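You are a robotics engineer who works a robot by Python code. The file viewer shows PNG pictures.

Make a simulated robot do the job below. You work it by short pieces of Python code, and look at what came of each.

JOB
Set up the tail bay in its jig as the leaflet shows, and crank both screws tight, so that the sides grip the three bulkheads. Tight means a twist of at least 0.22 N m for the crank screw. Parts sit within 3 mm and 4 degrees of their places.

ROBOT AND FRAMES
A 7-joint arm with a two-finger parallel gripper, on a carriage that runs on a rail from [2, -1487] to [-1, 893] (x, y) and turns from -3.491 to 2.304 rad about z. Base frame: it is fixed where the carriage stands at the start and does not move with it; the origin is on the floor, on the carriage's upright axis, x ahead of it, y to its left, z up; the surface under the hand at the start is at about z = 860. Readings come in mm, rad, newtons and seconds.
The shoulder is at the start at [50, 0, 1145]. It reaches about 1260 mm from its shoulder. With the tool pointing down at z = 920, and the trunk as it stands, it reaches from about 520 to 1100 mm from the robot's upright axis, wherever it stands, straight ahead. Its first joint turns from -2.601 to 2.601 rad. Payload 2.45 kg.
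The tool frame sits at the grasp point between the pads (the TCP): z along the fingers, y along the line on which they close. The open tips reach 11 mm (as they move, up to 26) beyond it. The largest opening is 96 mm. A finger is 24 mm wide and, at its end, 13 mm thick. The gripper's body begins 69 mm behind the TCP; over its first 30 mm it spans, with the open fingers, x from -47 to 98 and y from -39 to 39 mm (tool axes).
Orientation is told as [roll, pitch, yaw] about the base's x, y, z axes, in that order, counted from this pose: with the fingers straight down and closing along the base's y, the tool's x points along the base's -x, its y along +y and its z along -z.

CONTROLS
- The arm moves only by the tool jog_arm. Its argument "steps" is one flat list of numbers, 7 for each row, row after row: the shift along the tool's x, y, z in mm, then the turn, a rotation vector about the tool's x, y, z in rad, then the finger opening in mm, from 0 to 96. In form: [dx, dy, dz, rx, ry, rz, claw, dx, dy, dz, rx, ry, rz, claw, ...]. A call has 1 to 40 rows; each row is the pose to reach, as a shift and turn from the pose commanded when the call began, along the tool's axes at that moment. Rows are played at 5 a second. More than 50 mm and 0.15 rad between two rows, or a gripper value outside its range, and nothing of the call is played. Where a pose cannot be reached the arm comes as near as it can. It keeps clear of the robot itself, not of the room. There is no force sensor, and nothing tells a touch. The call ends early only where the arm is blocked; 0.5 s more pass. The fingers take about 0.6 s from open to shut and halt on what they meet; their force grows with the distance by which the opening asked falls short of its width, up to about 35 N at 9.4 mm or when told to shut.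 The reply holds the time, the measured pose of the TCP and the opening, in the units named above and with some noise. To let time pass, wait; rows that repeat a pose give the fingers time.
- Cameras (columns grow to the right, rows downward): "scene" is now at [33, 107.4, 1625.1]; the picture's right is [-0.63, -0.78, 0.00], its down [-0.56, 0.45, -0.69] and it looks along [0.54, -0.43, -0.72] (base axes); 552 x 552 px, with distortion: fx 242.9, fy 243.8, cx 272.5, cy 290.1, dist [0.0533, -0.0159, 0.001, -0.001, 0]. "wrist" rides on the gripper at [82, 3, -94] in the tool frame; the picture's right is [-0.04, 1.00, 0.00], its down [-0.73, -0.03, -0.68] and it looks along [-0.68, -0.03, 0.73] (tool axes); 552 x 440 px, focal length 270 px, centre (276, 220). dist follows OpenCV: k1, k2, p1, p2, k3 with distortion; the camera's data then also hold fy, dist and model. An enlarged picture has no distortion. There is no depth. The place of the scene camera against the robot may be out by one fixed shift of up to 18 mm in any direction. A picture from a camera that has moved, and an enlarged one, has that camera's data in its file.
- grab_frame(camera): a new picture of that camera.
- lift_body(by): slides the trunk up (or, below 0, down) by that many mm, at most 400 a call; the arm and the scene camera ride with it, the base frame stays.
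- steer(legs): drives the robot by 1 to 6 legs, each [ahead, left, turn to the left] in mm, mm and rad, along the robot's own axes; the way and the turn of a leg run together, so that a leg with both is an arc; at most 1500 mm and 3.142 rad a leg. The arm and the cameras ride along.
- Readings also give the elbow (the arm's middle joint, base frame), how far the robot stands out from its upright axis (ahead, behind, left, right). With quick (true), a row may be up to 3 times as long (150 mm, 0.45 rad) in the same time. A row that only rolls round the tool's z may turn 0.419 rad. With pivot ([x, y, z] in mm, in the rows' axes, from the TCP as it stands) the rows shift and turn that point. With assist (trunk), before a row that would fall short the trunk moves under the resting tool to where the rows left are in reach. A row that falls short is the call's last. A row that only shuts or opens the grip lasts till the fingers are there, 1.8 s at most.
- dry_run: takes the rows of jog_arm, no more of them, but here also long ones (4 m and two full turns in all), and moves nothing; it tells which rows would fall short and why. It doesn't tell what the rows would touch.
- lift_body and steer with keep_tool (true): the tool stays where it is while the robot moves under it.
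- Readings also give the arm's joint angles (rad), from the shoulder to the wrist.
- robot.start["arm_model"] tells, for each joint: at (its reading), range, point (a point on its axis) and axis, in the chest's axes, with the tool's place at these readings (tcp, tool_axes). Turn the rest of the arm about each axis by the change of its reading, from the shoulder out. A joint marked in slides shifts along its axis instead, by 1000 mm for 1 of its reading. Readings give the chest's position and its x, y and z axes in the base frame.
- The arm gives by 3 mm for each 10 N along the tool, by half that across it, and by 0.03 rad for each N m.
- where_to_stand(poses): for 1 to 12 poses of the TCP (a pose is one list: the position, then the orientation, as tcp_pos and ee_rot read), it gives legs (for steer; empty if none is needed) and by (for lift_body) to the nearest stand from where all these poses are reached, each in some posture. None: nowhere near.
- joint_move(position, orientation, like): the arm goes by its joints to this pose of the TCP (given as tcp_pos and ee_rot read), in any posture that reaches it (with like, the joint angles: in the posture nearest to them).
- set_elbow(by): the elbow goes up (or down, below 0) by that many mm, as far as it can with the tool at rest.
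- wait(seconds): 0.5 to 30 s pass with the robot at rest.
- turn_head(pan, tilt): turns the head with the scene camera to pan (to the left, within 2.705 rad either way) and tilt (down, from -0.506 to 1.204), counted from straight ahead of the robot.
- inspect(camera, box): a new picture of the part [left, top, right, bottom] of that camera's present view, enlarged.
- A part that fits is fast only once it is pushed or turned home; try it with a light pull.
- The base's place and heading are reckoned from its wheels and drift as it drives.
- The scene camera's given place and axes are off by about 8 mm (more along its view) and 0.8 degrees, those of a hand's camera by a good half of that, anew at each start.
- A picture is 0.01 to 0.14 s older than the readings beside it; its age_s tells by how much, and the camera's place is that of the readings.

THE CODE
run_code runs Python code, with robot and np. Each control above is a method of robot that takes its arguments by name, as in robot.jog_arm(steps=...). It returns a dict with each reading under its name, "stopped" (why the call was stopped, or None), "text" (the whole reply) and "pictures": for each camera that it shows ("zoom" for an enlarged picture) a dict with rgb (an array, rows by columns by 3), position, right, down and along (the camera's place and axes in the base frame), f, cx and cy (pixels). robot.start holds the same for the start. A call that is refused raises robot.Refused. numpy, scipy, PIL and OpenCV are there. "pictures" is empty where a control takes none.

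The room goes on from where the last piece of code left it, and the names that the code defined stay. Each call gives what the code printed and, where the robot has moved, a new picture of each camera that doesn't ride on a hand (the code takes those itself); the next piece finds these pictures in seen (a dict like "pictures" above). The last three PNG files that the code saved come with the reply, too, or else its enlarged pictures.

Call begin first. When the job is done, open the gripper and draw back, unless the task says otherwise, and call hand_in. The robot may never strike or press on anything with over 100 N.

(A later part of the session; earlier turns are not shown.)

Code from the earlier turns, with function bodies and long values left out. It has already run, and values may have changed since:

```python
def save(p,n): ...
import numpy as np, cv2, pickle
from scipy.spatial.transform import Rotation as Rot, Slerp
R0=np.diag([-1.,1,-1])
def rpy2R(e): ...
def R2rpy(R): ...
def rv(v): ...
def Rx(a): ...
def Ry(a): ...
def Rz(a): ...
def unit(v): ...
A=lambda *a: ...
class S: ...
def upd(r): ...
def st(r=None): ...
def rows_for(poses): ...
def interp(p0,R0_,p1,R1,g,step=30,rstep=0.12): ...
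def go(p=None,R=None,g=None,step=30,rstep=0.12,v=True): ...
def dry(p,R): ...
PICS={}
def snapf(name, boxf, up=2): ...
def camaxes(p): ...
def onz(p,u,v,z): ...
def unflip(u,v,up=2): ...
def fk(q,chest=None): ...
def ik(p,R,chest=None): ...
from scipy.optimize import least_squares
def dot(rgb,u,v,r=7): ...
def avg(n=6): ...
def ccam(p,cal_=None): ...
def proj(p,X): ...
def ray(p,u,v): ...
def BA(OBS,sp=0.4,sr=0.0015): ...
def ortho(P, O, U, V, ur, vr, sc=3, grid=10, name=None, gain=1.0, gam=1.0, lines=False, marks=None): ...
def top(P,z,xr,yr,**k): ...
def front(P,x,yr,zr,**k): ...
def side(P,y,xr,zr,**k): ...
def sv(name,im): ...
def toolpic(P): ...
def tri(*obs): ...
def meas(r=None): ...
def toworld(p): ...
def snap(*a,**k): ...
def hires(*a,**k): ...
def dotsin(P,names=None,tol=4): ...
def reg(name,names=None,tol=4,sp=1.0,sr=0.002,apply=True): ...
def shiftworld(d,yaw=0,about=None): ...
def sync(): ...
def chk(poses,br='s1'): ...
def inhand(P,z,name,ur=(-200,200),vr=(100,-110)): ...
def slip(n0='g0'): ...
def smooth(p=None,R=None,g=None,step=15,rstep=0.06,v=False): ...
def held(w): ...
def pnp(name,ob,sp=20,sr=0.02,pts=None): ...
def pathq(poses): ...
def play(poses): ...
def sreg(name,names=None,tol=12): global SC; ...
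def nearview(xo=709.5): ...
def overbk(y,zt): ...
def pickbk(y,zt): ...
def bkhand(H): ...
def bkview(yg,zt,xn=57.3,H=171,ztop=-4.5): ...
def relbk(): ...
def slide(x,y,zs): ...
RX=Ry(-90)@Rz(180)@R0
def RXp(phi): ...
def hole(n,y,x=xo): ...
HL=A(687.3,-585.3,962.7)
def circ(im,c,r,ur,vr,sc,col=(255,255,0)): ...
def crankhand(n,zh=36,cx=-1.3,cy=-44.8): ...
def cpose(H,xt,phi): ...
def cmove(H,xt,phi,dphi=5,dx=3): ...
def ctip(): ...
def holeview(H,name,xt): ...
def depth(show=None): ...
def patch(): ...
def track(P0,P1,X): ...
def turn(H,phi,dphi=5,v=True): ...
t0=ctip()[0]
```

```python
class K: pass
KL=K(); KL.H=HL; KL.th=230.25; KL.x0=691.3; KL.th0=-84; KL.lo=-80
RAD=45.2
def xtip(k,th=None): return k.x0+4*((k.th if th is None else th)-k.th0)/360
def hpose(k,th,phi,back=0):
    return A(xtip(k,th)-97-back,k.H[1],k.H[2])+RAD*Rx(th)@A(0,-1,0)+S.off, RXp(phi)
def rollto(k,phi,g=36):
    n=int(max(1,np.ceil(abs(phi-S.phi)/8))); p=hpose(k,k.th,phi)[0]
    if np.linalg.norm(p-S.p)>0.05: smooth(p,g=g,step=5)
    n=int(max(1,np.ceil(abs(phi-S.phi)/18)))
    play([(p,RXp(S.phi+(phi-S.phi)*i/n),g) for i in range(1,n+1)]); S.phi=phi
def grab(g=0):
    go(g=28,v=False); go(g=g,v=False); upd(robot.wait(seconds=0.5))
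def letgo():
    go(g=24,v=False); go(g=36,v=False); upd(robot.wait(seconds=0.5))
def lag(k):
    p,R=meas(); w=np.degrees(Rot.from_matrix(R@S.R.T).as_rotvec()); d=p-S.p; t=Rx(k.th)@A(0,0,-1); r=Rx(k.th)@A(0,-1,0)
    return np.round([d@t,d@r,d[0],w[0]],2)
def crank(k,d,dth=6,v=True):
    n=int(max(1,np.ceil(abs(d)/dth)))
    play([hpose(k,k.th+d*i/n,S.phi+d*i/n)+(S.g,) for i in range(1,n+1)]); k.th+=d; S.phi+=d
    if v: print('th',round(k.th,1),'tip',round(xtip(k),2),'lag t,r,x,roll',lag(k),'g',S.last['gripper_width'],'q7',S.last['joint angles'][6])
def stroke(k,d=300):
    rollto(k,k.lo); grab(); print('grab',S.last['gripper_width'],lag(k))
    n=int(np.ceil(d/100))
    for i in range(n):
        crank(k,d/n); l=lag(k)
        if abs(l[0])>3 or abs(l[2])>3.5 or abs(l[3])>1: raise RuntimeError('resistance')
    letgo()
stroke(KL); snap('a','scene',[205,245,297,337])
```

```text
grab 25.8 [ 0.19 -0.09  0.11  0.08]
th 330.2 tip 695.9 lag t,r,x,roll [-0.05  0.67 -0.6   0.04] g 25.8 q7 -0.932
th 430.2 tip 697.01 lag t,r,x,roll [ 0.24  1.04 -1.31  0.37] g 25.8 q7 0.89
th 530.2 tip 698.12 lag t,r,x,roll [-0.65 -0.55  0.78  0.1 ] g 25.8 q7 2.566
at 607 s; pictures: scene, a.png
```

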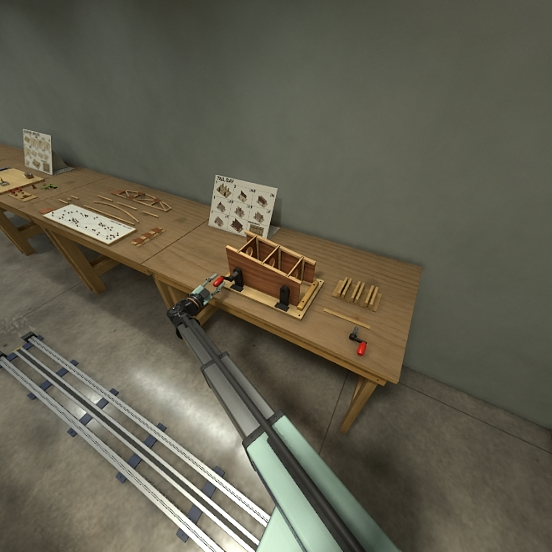

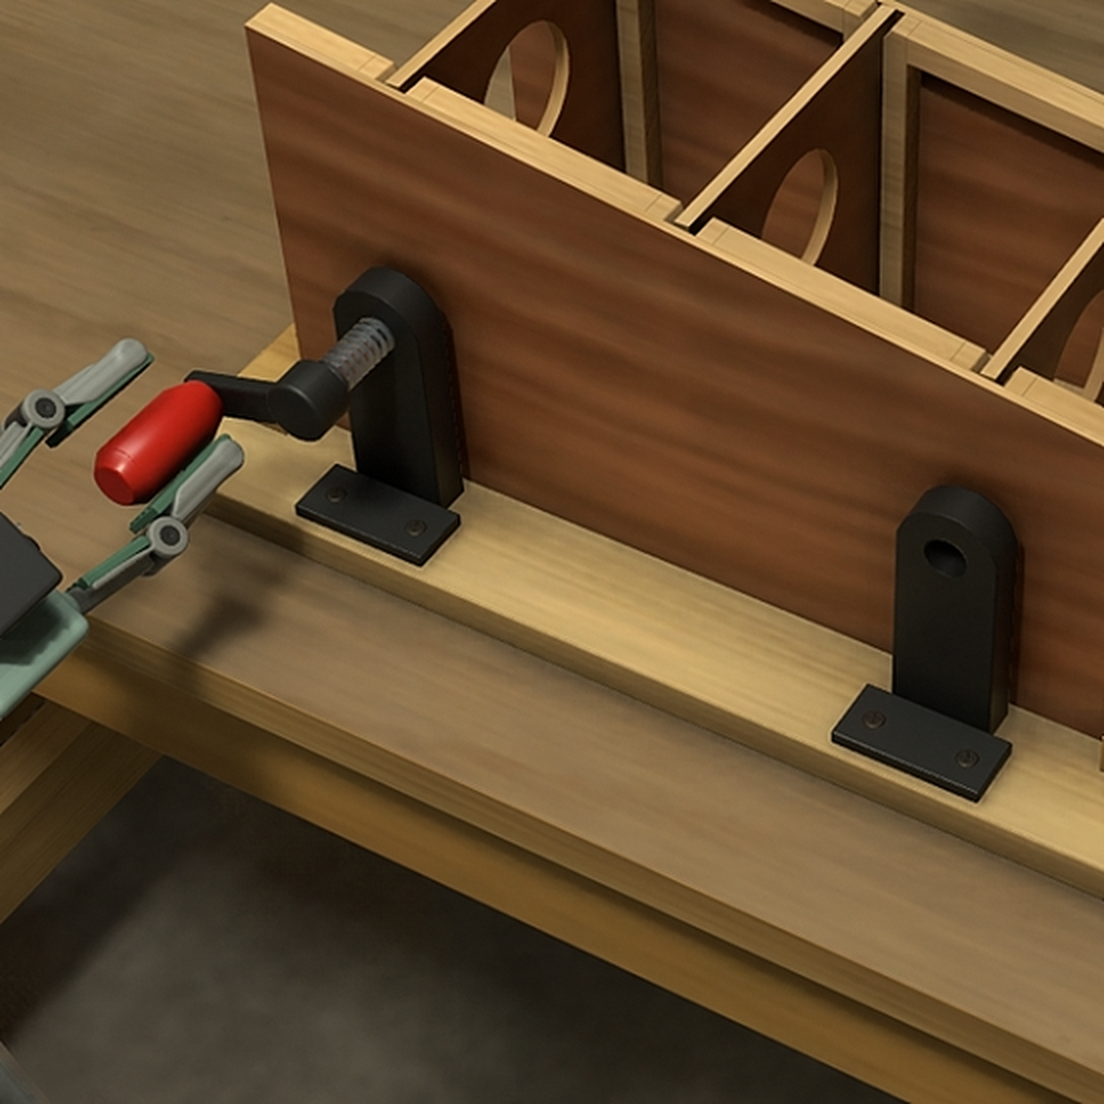

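```python
def handle(show=None):
    P=snap('t','wrist',[225,150,335,290],sv=False); im=ortho(toolpic(P),(0,0,-17.5),(0,1,0),(1,0,0),(-20,20),(15,-25),sc=10,grid=0).astype(int)
    m=((im[...,0]>1.9*im[...,1])&(im[...,0]>1.9*im[...,2])&(im[...,0]>35)&(im[...,1]<1.35*im[...,2]+6)).astype(np.uint8)
    m=cv2.morphologyEx(m,cv2.MORPH_OPEN,np.ones((5,5),np.uint8))
    nl,lab,stt,cen=cv2.connectedComponentsWithStats(m); m=lab==1+np.argmax(stt[1:,4])
    rows=np.where(m.sum(1)>20)[0]; b=rows.max(); cols=[np.where(m[r])[0] for r in range(b-40,b-10)]
    if show: sv(show,np.hstack([im.astype(np.uint8),np.dstack([m*255]*3).astype(np.uint8)]))
    return np.round([15-(b+1)/10+8.5,np.mean([(c.min()+c.max()+1)/20-20 for c in cols])],2)
print(handle('c'))
for d in (300,300,240):
    stroke(KL,d); print('handle',handle())
snap('a','scene',[205,245,297,337])
```

```text
[ 2.4  -4.83]
!! t: 610.6
tcp_pos: [600.0, -519.0, 936.3]
ee_rot: [-1.557, 0.642, 1.602]
gripper_width: 36.8
joint angles: [-1.206, 1.286, 0.227, 0.227, -1.681, -1.173, -0.335]
elbow: [349.0, -613.6, 969.7]
joints allow a turn about the tool's z of: [3.316, -2.618]
trunk travel left (down, up): [-702.0, 8.0]
robot x, y, heading: [3.6, -1334.8, -0.023]
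stands out: [606.0, 267.0, 2441.0, 364.0]
chest position: [2.2, -1335.3, 1197.2]
chest axes: [[0.9997, -0.0243, -0.0003], [0.0243, 0.9997, -0.0006], [0.0003, 0.0006, 1.0]]
head pan, tilt: [0.55, 0.798]
stopped in row 12: the arm was blocked; the commanded pose is now the measured one
Traceback (most recent call last):
  File "code82", line 25, in stroke
    rollto(k,k.lo); grab(); print('grab',S.last['gripper_width'],lag(k))
    ~~~~~~^^^^^^^^
  File "code82", line 12, in rollto
    play([(p,RXp(S.phi+(phi-S.phi)*i/n),g) for i in range(1,n+1)]); S.phi=phi
    ~~~~^^^^^^^^^^^^^^^^^^^^^^^^^^^^^^^^^^^^^^^^^^^^^^^^^^^^^^^^^^
  File "code41", line 22, in play
    return _play(poses)
  File "code3", line 43, in play
    print('!!',r['text']); S.p,S.R=meas(r); raise RuntimeError('stopped')
                                            ^^^^^^^^^^^^^^^^^^^^^^^^^^^^^
RuntimeError: stopped
at 611 s; pictures: scene, c.png
```

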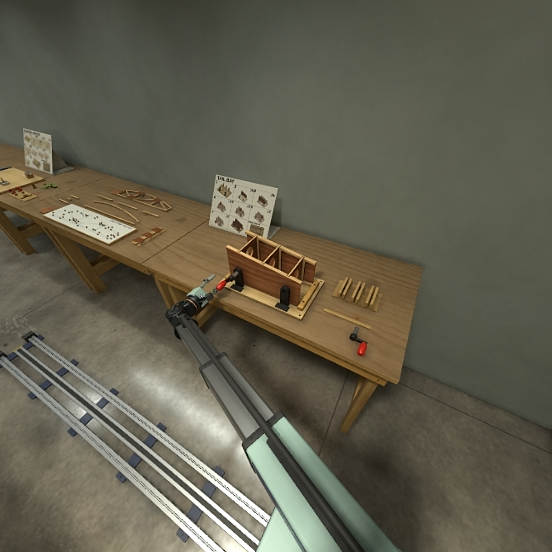

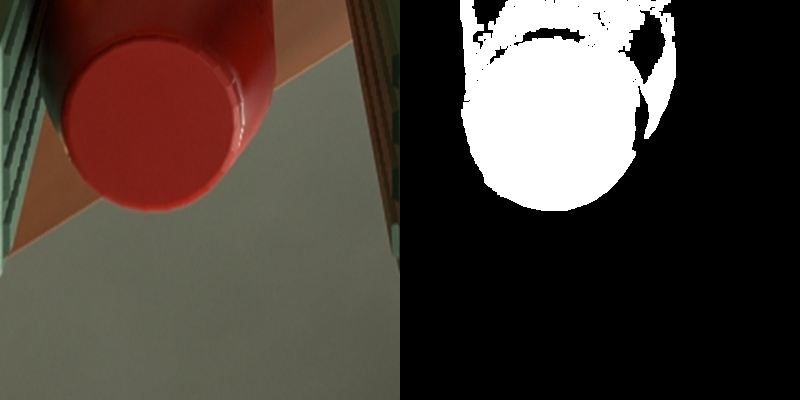

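```python
st(); snap('a','scene',[195,245,287,337]); P=hires('t',k=2); sv('c',P['rgb'])
```

```text
t 610.6 tcp [ 600.  -519.   936.3] rpy [-89.21   36.784  91.788] g 36.8 dp [0. 0. 0.] dR [0. 0. 0.] q [-1.206, 1.286, 0.227, 0.227, -1.681, -1.173, -0.335] stop stopped in row 12: the arm was blocked; the commanded pose is now the measured one
at 611 s; pictures: a.png, c.png
```

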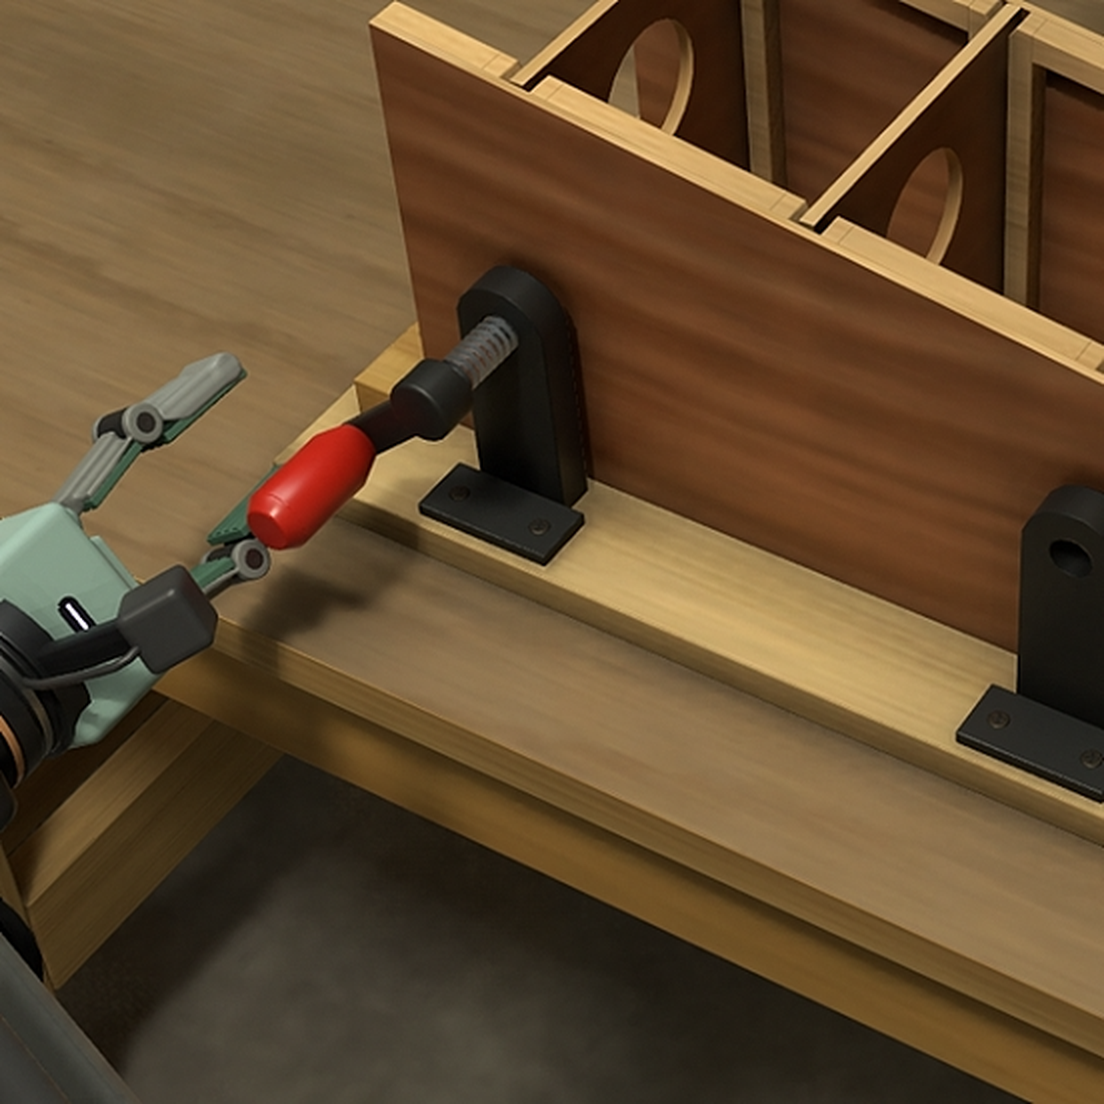

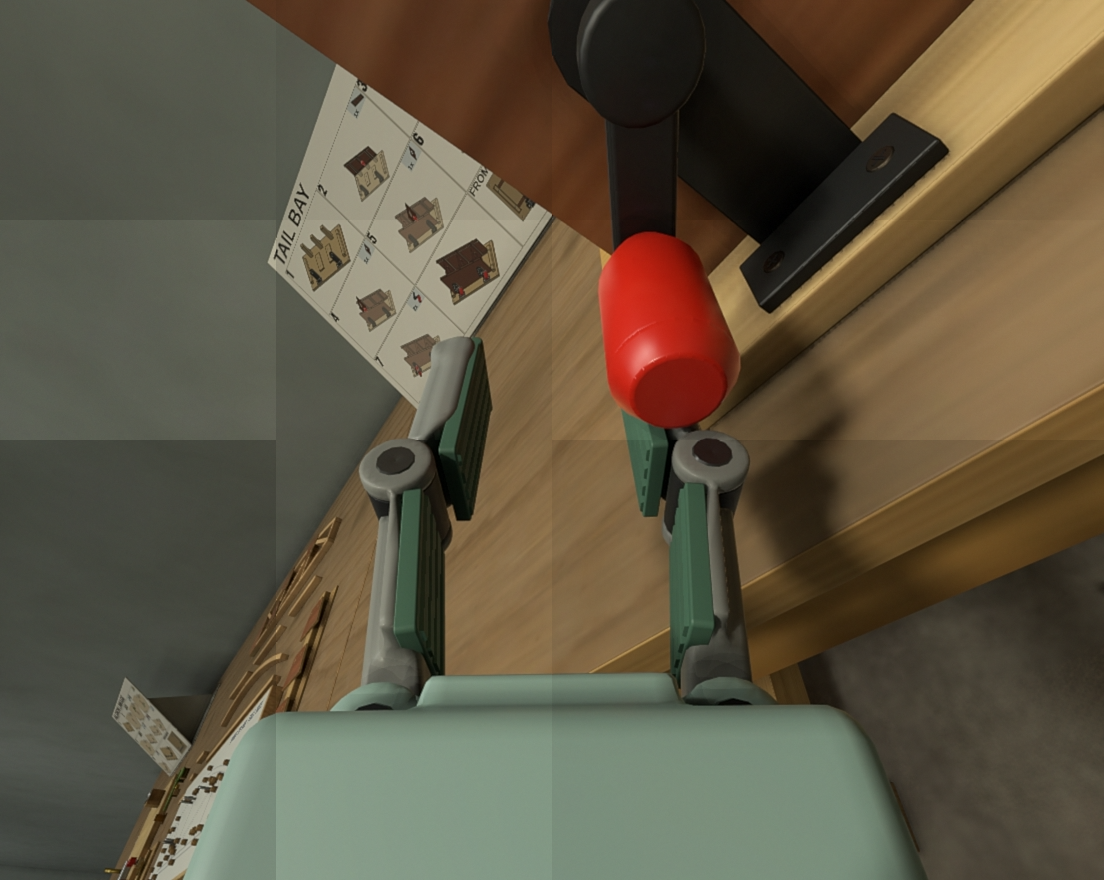

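```python
S.g=36.; smooth(S.p-3*S.R[:,0],step=2); smooth(S.p+A(-55,0,0),step=8); upd(robot.wait(seconds=2)); st()
smooth([540,-585,963],RXp(0),g=40,step=15,rstep=0.12); S.phi=0; upd(robot.wait(seconds=0.5)); st()
P=hires('t',k=3,box=(0,0,552,350)); reg('t',tol=6,sp=1.5,sr=0.002); sv('c',P['rgb']); snap('a','scene',[205,220,335,350])
```

```text
t 616.2 tcp [ 546.4 -517.3  935.7] rpy [-89.725  36.784  91.158] g 36.6 dp [ 1.475 -0.702  1.196] dR [ 0.011 -0.413 -0.321] q [-1.267, 1.278, 0.22, 0.22, -1.669, -1.241, -0.335] stop None
t 619.6 tcp [ 542.  -584.8  964.2] rpy [  18.22    89.897 -161.975] g 40.4 dp [2.  0.2 1.2] dR [-0.032  0.098 -0.195] q [-1.246, 1.288, 0.187, 0.187, -1.67, -1.241, -1.271] stop None
reg t ['CNL', 'SLN'] d [-1.834  0.649 -1.608] [-0.004  0.05   0.033] res 0.01 | tool vs cmd [0.202 0.661 0.467] [ 0.045  0.047 -0.214]
at 620 s; pictures: scene, c.png, a.png
```

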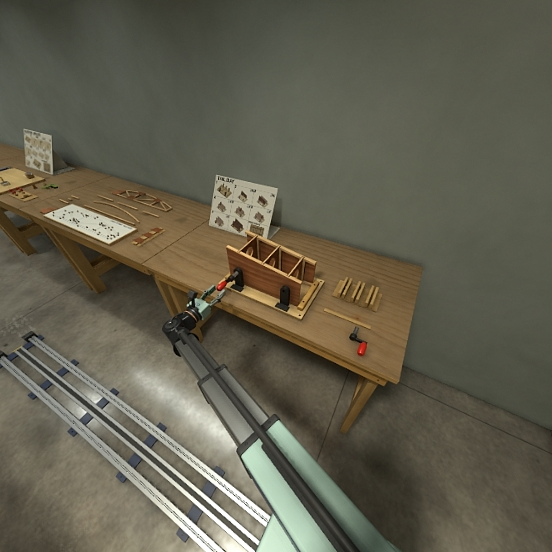

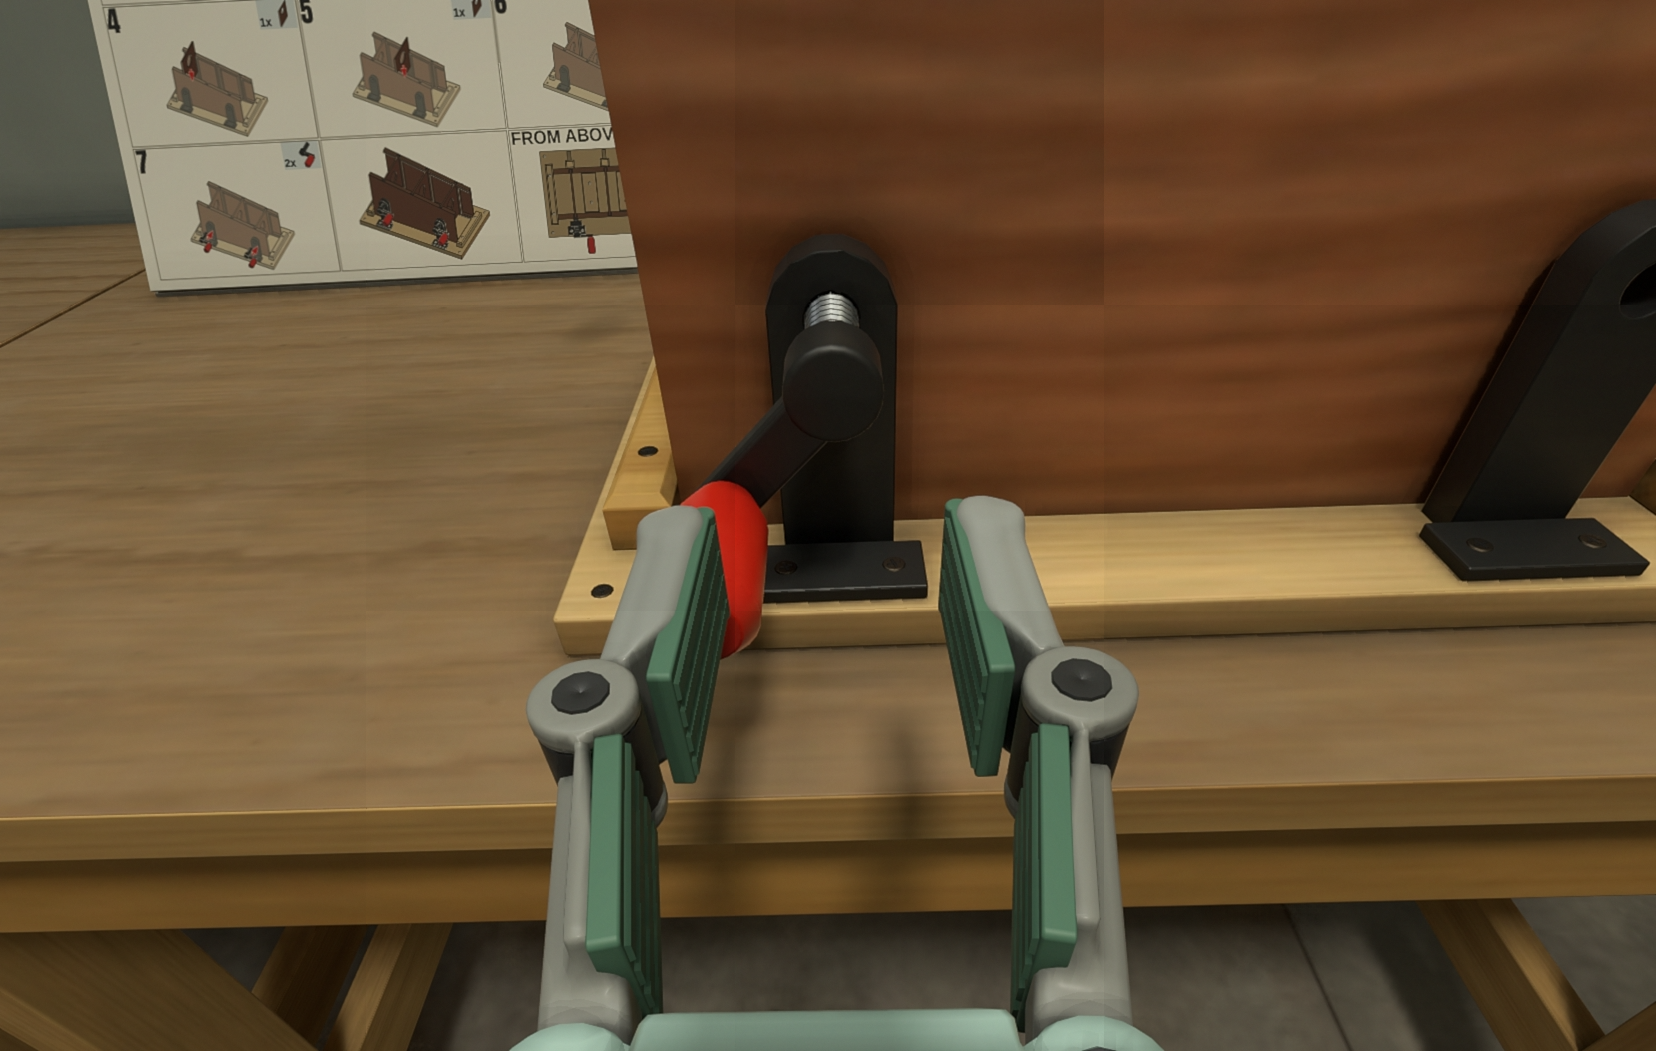

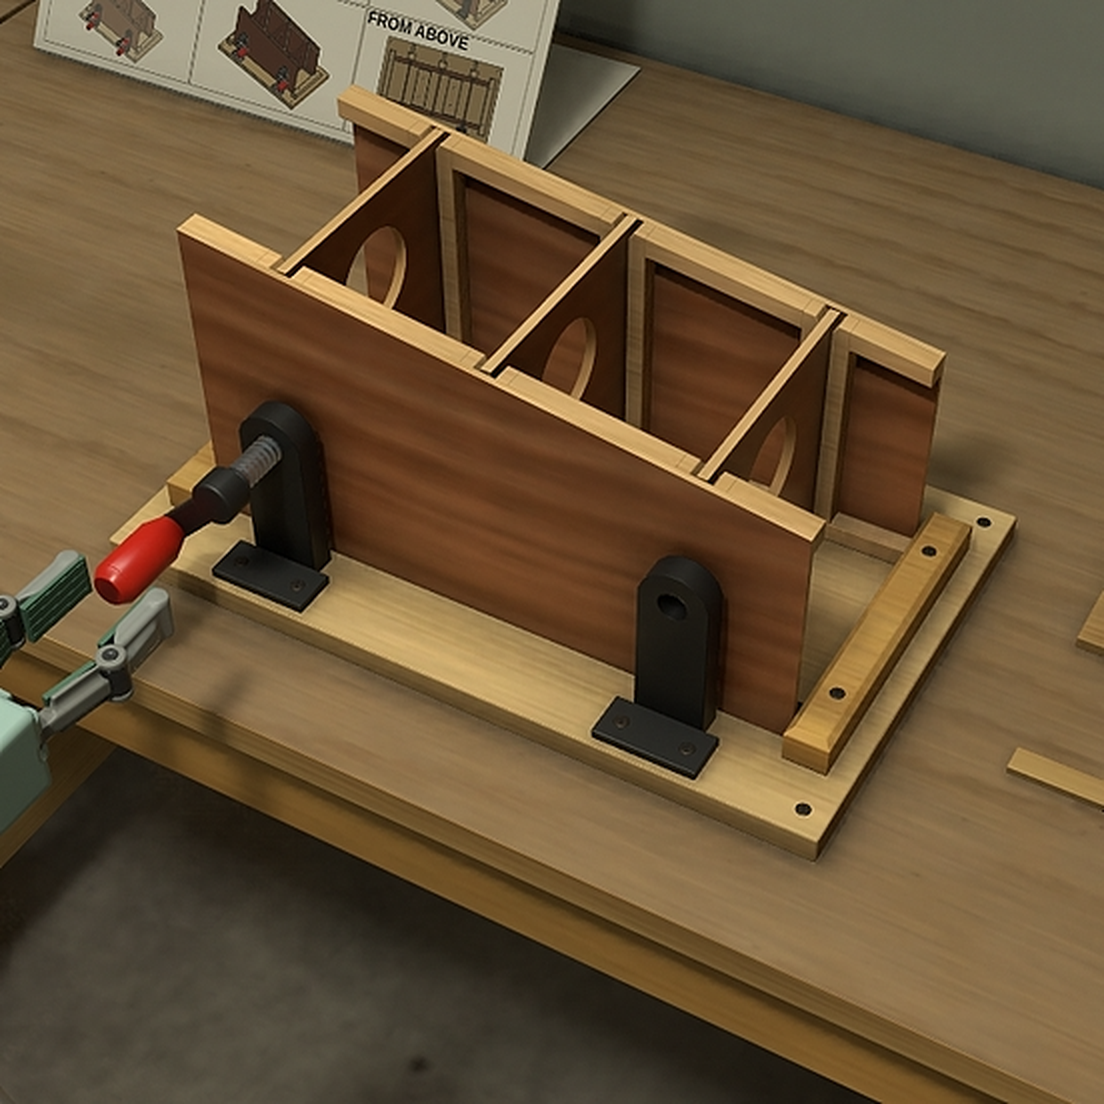

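```python
from scipy.optimize import minimize
def handle(back,show=None):
    P=snap('t','wrist',[170,70,390,290],sv=False); Q=toolpic(P); im=P['rgb'].astype(float)
    m=((im[...,0]>2.4*im[...,1])&(im[...,0]>2.2*im[...,2])&(im[...,0]>30)).astype(np.uint8)
    m=cv2.morphologyEx(m,cv2.MORPH_OPEN,np.ones((3,3),np.uint8)); m=cv2.morphologyEx(m,cv2.MORPH_CLOSE,np.ones((9,9),np.uint8))
    cs,_=cv2.findContours(m,cv2.RETR_EXTERNAL,cv2.CHAIN_APPROX_NONE); c=max(cs,key=cv2.contourArea)
    M=np.zeros_like(m); cv2.fillConvexPoly(M,cv2.convexHull(c),1)
    an=np.radians(np.arange(0,360,10)); ze=-17.5+back
    def sil(c):
        pts=np.concatenate([np.stack([c[0]+r*np.cos(an),c[1]+r*np.sin(an),ze+dz+0*an],1) for dz,r in ((0,9),(6,12.8),(41.5,12.8),(53.5,9))])
        return cv2.convexHull((proj(Q,pts)-0.5).astype(np.float32))
    def cen(c):
        mm=cv2.moments(sil(c)); return A(mm['m10'],mm['m01'])/mm['m00'],mm['m00']
    mm=cv2.moments(M,True); tgt=A(mm['m10'],mm['m01'])/mm['m00']
    s=least_squares(lambda c:cen(c)[0]-tgt,[0.1,0.1],diff_step=None,x_scale=1,jac=lambda c:np.stack([(cen(c+e)[0]-cen(c-e)[0]) for e in(A(.5,0),A(0,.5))],1))
    ratio=mm['m00']/cen(s.x)[1]
    if show:
        o=P['rgb'].copy(); cv2.polylines(o,[np.round(sil(s.x)).astype(np.int32)],True,(0,255,255)); sv(show,np.hstack([o,np.dstack([M*255]*3)]))
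    return s.x,ratio
BACK=52
def locate(k,phi,show=None):
    for i in range(4):
        p,R=hpose(k,k.th,phi,BACK); smooth(p,R,g=38,step=15,rstep=0.14); S.phi=phi; upd(robot.wait(seconds=0.5))
        c,ratio=handle(BACK,show); d=S.R@A(c[0],c[1]-0.3,0); t=d@(Rx(k.th)@A(0,0,-1)); r=d@(Rx(k.th)@A(0,-1,0))
        print('  handle',c,'area',round(ratio,2),'tang',round(t,2),'rad',round(r,2))
        k.th+=np.degrees(t/RAD)
        if abs(t)<1.5 and abs(r)<2 and 0.8<ratio<1.12: return
    raise RuntimeError('handle not found')
S.off=A(0,-0.4,-0.2); KL.th=490
locate(KL,0,'a'); print(KL.th)
```

```text
handle [ 2.818 -1.97 ] area 1.0 tang 3.55 rad -0.7
  handle [0.051 1.039] area 0.99 tang -0.49 rad -0.55
493.87708805698577
at 623 s; pictures: scene, a.png
```

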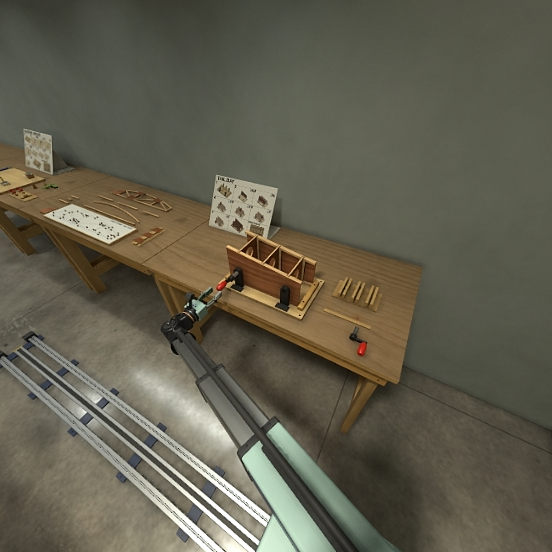

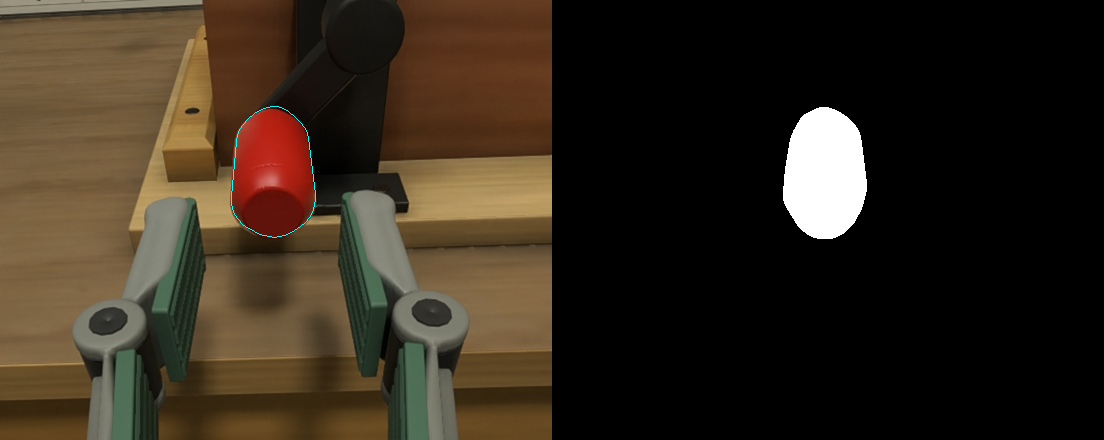

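```python
def rollback(k,phi):
    p=hpose(k,k.th,phi,BACK)[0]; assert np.linalg.norm(p-S.p)<3
    n=int(max(1,np.ceil(abs(phi-S.phi)/20)))
    play([(p,RXp(S.phi+(phi-S.phi)*i/n),38) for i in range(1,n+1)]); S.phi=phi
def takehold(k,phi,g=0):
    rollback(k,phi); locate(k,phi,'c'); p,R=hpose(k,k.th,phi); smooth(p,R,step=14); l=lag(k)
    if np.abs(l[:3]).max()>3: raise RuntimeError('touch on the way in %s'%l)
    grab(g); print('grab',S.last['gripper_width'],lag(k))
    if g==0: held(26)
def leave(k):
    letgo(); p,R=hpose(k,k.th,S.phi,BACK); smooth(p,R,g=38,step=14)
def stroke(k,to,lo=None):
    takehold(k,k.lo if lo is None else lo); d=to-k.th; assert 0<d<=312
    n=int(np.ceil(d/80))
    for i in range(n):
        crank(k,d/n); l=lag(k)
        if abs(l[0])>3 or abs(l[1])>3 or abs(l[2])>3.5 or abs(l[3])>1: raise RuntimeError('resistance')
    leave(k)
for to in (790,1015,1324): stroke(KL,to)
rollback(KL,0); locate(KL,0); snap('a','scene',[205,245,297,337]); print(KL.th,xtip(KL))
```

```text
handle [0.661 0.218] area 1.0 tang 0.5 rad 0.44
grab 26.0 [ 0.94 -0.66  1.37 -0.09]
th 568.4 tip 698.55 lag t,r,x,roll [ 1.93 -0.39  2.85 -0.16] g 26.0 q7 -1.419
th 642.3 tip 699.37 lag t,r,x,roll [ 0.29  0.09  2.63 -0.37] g 26.0 q7 -0.145
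th 716.1 tip 700.19 lag t,r,x,roll [-0.78 -0.45  0.51 -0.33] g 26.0 q7 1.208
th 790.0 tip 701.01 lag t,r,x,roll [-0.43 -0.77  1.69  0.2 ] g 26.0 q7 2.552
  handle [ 0.056 -0.01 ] area 1.02 tang 0.2 rad 0.24
grab 26.3 [-0.65 -1.72  0.39  0.08]
th 865.2 tip 701.85 lag t,r,x,roll [ 0.36 -0.38 -0.85  0.24] g 26.3 q7 -1.34
th 940.1 tip 702.68 lag t,r,x,roll [ 0.15 -0.5   0.52 -0.05] g 26.3 q7 -0.101
th 1015.0 tip 703.51 lag t,r,x,roll [ 0.06 -0.37  0.59  0.04] g 26.3 q7 1.21
  handle [ 0.809 -0.867] area 0.99 tang -0.48 rad -1.34
grab 25.9 [-1.12 -0.36  1.4   0.2 ]
th 1091.8 tip 704.36 lag t,r,x,roll [-1.29  0.09 -0.26  0.32] g 25.9 q7 -1.276
th 1169.2 tip 705.22 lag t,r,x,roll [-1.47 -0.57  0.28  0.3 ] g 25.9 q7 0.096
th 1246.6 tip 706.08 lag t,r,x,roll [-1.01 -0.24  0.42  0.6 ] g 25.9 q7 1.389
th 1324.0 tip 706.94 lag t,r,x,roll [-1.04  1.03  0.26  0.29] g 25.9 q7 2.686
  handle [-1.346 -0.088] area 1.01 tang -0.94 rad -1.04
1322.8095675704246 706.9312174174491
at 691 s; pictures: scene, c.png, a.png
```

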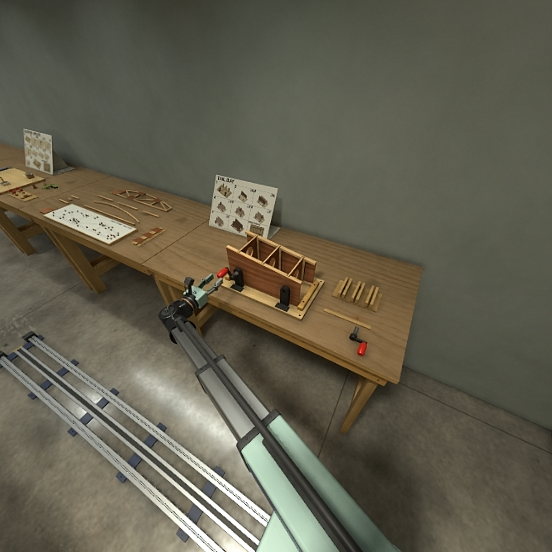

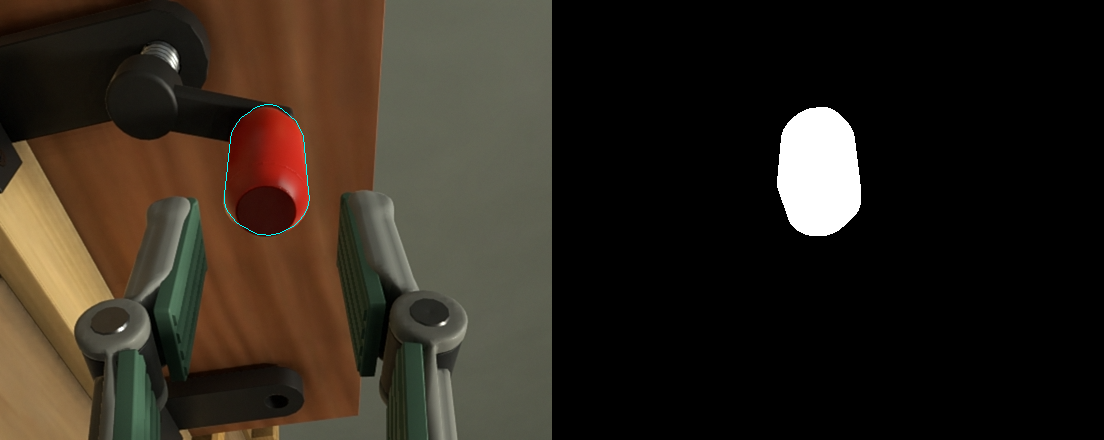

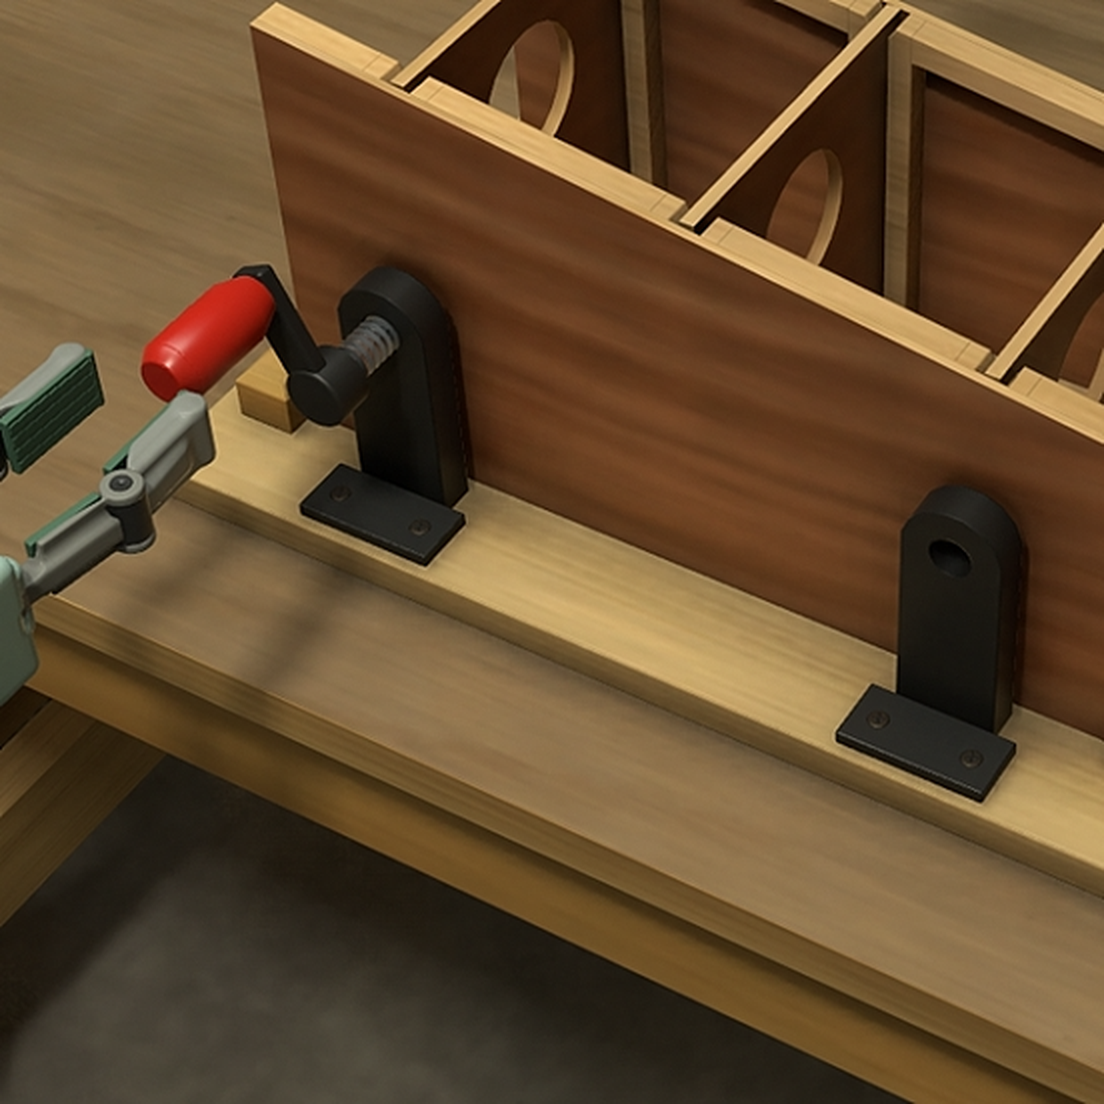

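```python
smooth([530,-600,1010],step=20); smooth([540,-850,1040],step=35); smooth([560,-900,1110],Rz(179.9)@R0,step=35,rstep=0.13)
smooth([600,-1050,1080],Rz(90)@R0,step=35,rstep=0.14); RK=Rz(-1.2)@R0; smooth([645,-1181.3,1000],RK,g=48,step=35,rstep=0.14)
smooth([645,-1181.3,920],step=15); upd(robot.wait(seconds=0.5)); st()
P=hires('t',k=3,box=(130,0,500,300)); ortho(toolpic(P),(0,0,47.5),(0,1,0),(1,0,0),(-30,80),(45,-100),sc=6,grid=5,gam=0.7,name='a')
```

```text
t 709.6 tcp [  642.4 -1181.3   922.5] rpy [-0.057  0.115 -1.261] g 47.9 dp [-2.6  0.   2.5] dR [-0.055  0.116 -0.06 ] q [-0.283, 1.475, 0.077, 0.077, -0.002, -1.477, 0.281] stop None
at 710 s; pictures: scene, a.png
```

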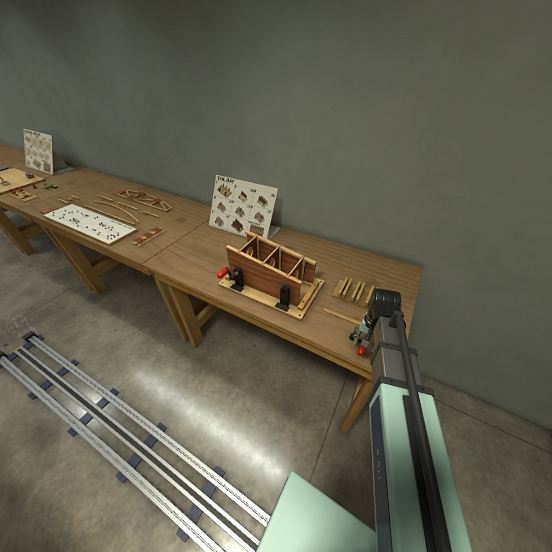

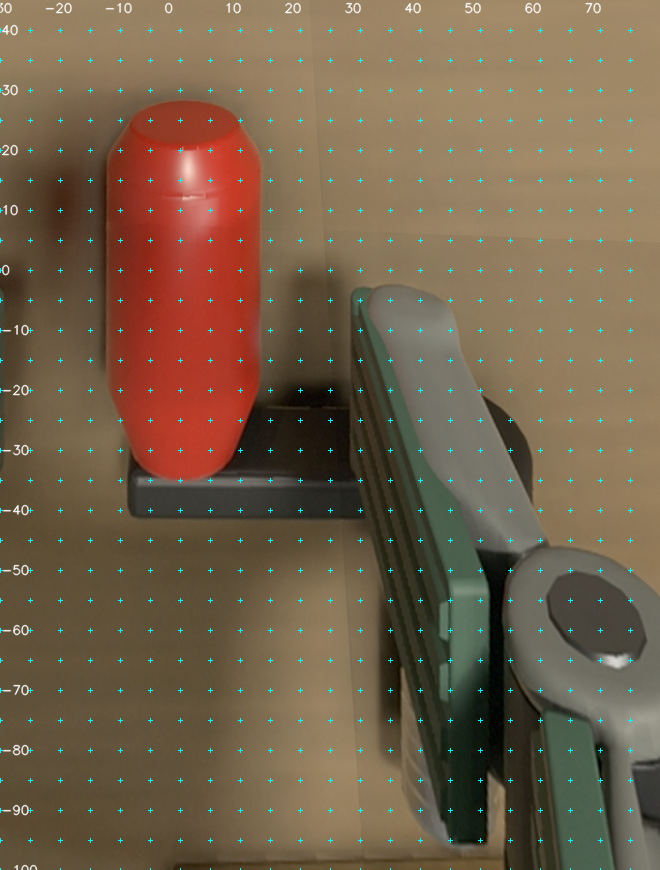

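```python
smooth([646.5,-1181.1,888],g=38,step=8); go(g=28,v=False); go(g=0,v=False); upd(robot.wait(seconds=0.8)); st(); held(25.5)
smooth([646.5,-1181.1,901],step=4); smooth([600.5,-1030,901],R0,step=14); held(25.5); smooth([600.5,-1030,887.5],step=3); st()
go(g=22,v=False); go(g=30,v=False); go(g=44,v=False); upd(robot.wait(seconds=0.5)); smooth([600.5,-1030,930],step=12); smooth([610,-1010,980],Ry(10)@R0,g=96,step=20); upd(robot.wait(seconds=0.5))
P=hires('t',k=3,box=(100,0,460,260)); top(P,873,(555,700),(-955,-1065),sc=7,grid=5,gam=0.7,name='a')
```

```text
t 713.2 tcp [  643.8 -1181.6   889.2] rpy [-0.057  0.115 -1.261] g 25.7 dp [-2.7 -0.5  1.2] dR [-0.055  0.116 -0.06 ] q [-0.281, 1.422, 0.08, 0.08, -0.002, -1.424, 0.279] stop None
t 719.9 tcp [  598.8 -1030.1   889. ] rpy [ 0.115  0.115 -0.229] g 25.7 dp [-1.7 -0.1  1.5] dR [ 0.115  0.114 -0.229] q [-0.534, 1.426, 0.087, 0.087, 0.002, -1.426, 0.513] stop None
at 726 s; pictures: scene, a.png
```

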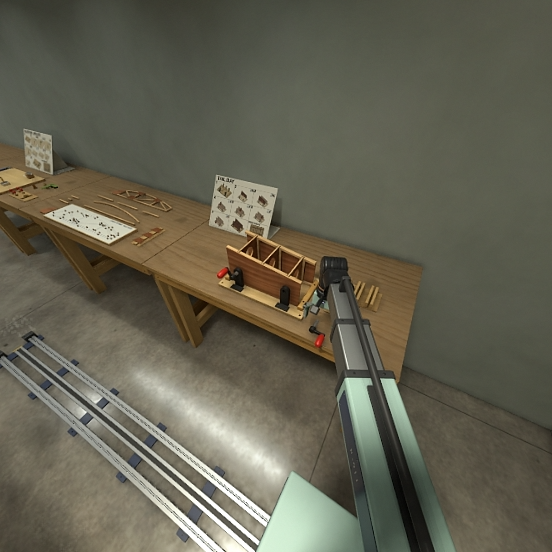

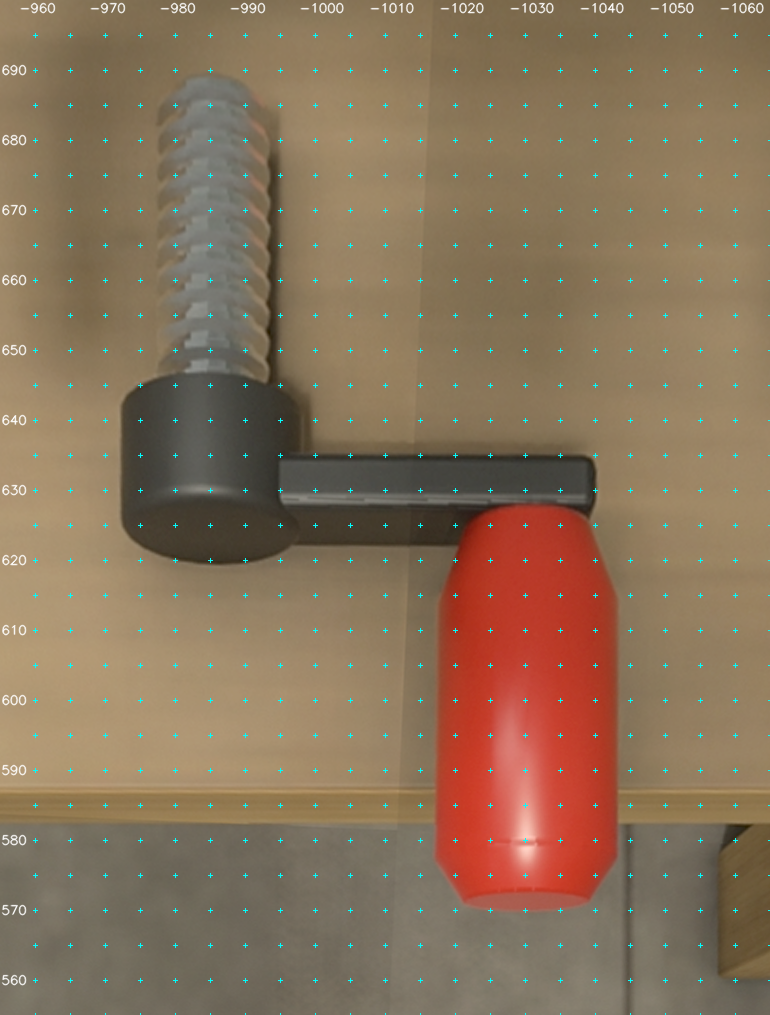

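```python
smooth([570,-1000,1080],R0,step=30); smooth([560,-950,1110],Rz(90)@R0,g=46,step=35,rstep=0.14); smooth([555,-920,1110],Rz(179.9)@R0,step=35,rstep=0.14)
smooth([545,-900,1000],RX,step=35,rstep=0.12); smooth([530,-960,930],step=35); smooth([530,-1030.3,874.5],step=20); upd(robot.wait(seconds=0.5)); st()
P=hires('t',k=3,box=(90,80,400,350)); sv('c',P['rgb'])
ortho(toolpic(P),(0,0,41.5),(0,1,0),(1,0,0),(-30,30),(30,-30),sc=8,grid=5,gam=0.7,name='a'); print(handle(59))
```

```text
t 743.2 tcp [  529.9 -1030.3   877.6] rpy [-74.943  89.954 104.679] g 46.2 dp [-0.1  0.   3.1] dR [ 0.044  0.012 -0.378] q [-0.892, 0.901, 0.028, 0.028, -2.051, -1.044, -0.768] stop None
(array([-2.716, -0.419]), 0.9657611966579557)
at 743 s; pictures: scene, c.png, a.png
```

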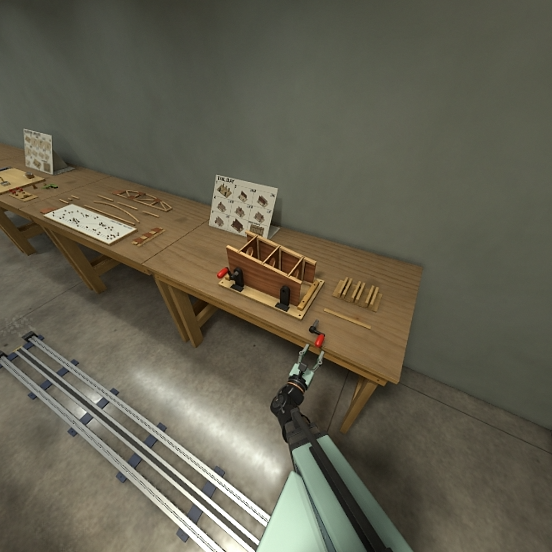

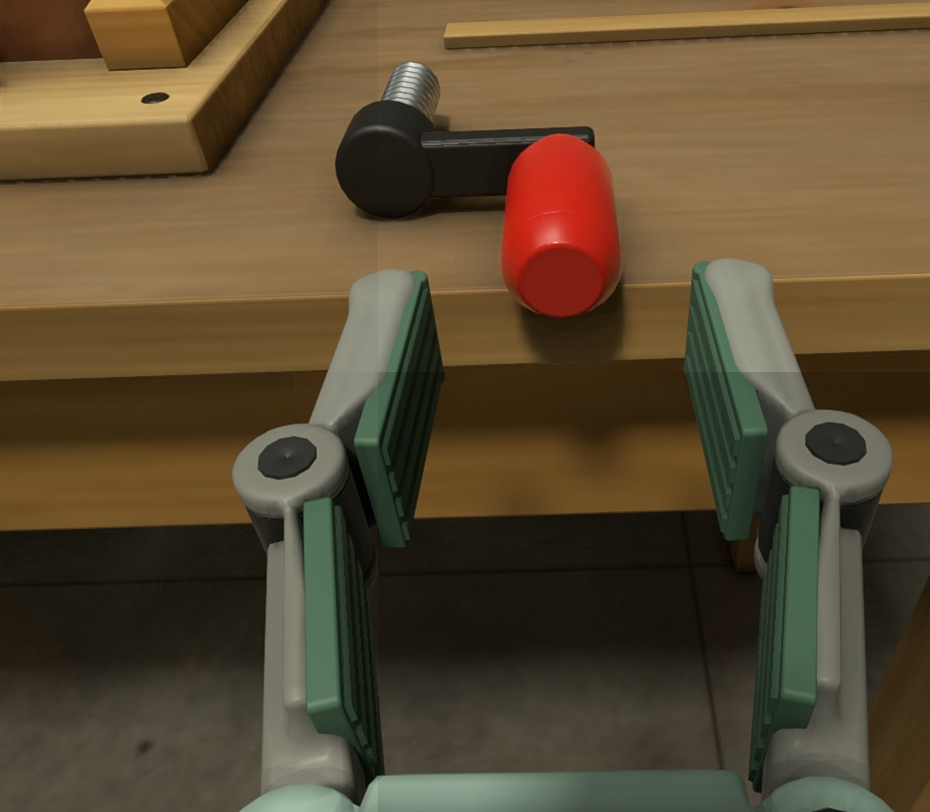

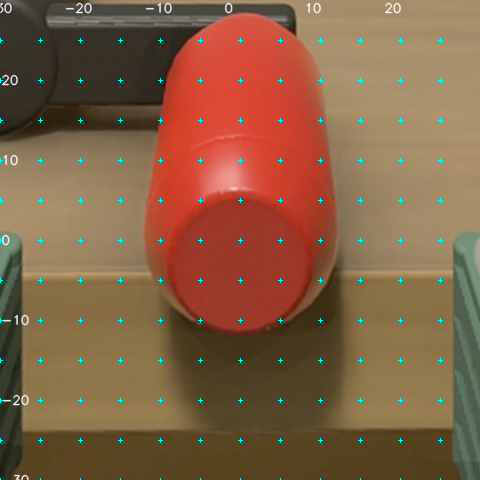

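```python
S.R=Rz(-0.3)@S.R
smooth([535,-1030.0,872.8],RX,g=38,step=5); smooth([590,-1030.0,872.8],step=12); go(g=28,v=False); go(g=0,v=False); upd(robot.wait(seconds=0.8)); st(); held(26)
smooth([590,-1030,892],step=5); smooth([560,-1000,905],step=12); held(26); smooth([545,-900,930],step=20); upd(robot.wait(seconds=0.5)); st()
P=hires('k2',k=4,box=(130,100,340,330)); crankhand('k2',cx=-1.5,cy=-45)
```

```text
t 747.5 tcp [  588.  -1031.2   875.1] rpy [-82.964  89.954  97.231] g 25.9 dp [-2.  -1.2  2.3] dR [0.045 0.006 0.195] q [-0.785, 0.941, 0.044, 0.044, -2.128, -0.944, -0.756] stop None
t 753.2 tcp [ 543.6 -898.7  933.3] rpy [   6.933   89.84  -172.804] g 25.9 dp [-1.4  1.3  3.3] dR [-0.02   0.159  0.263] q [-1.033, 1.096, 0.059, 0.059, -1.85, -1.075, -1.026] stop None
at 753 s; pictures: scene, a.png
```

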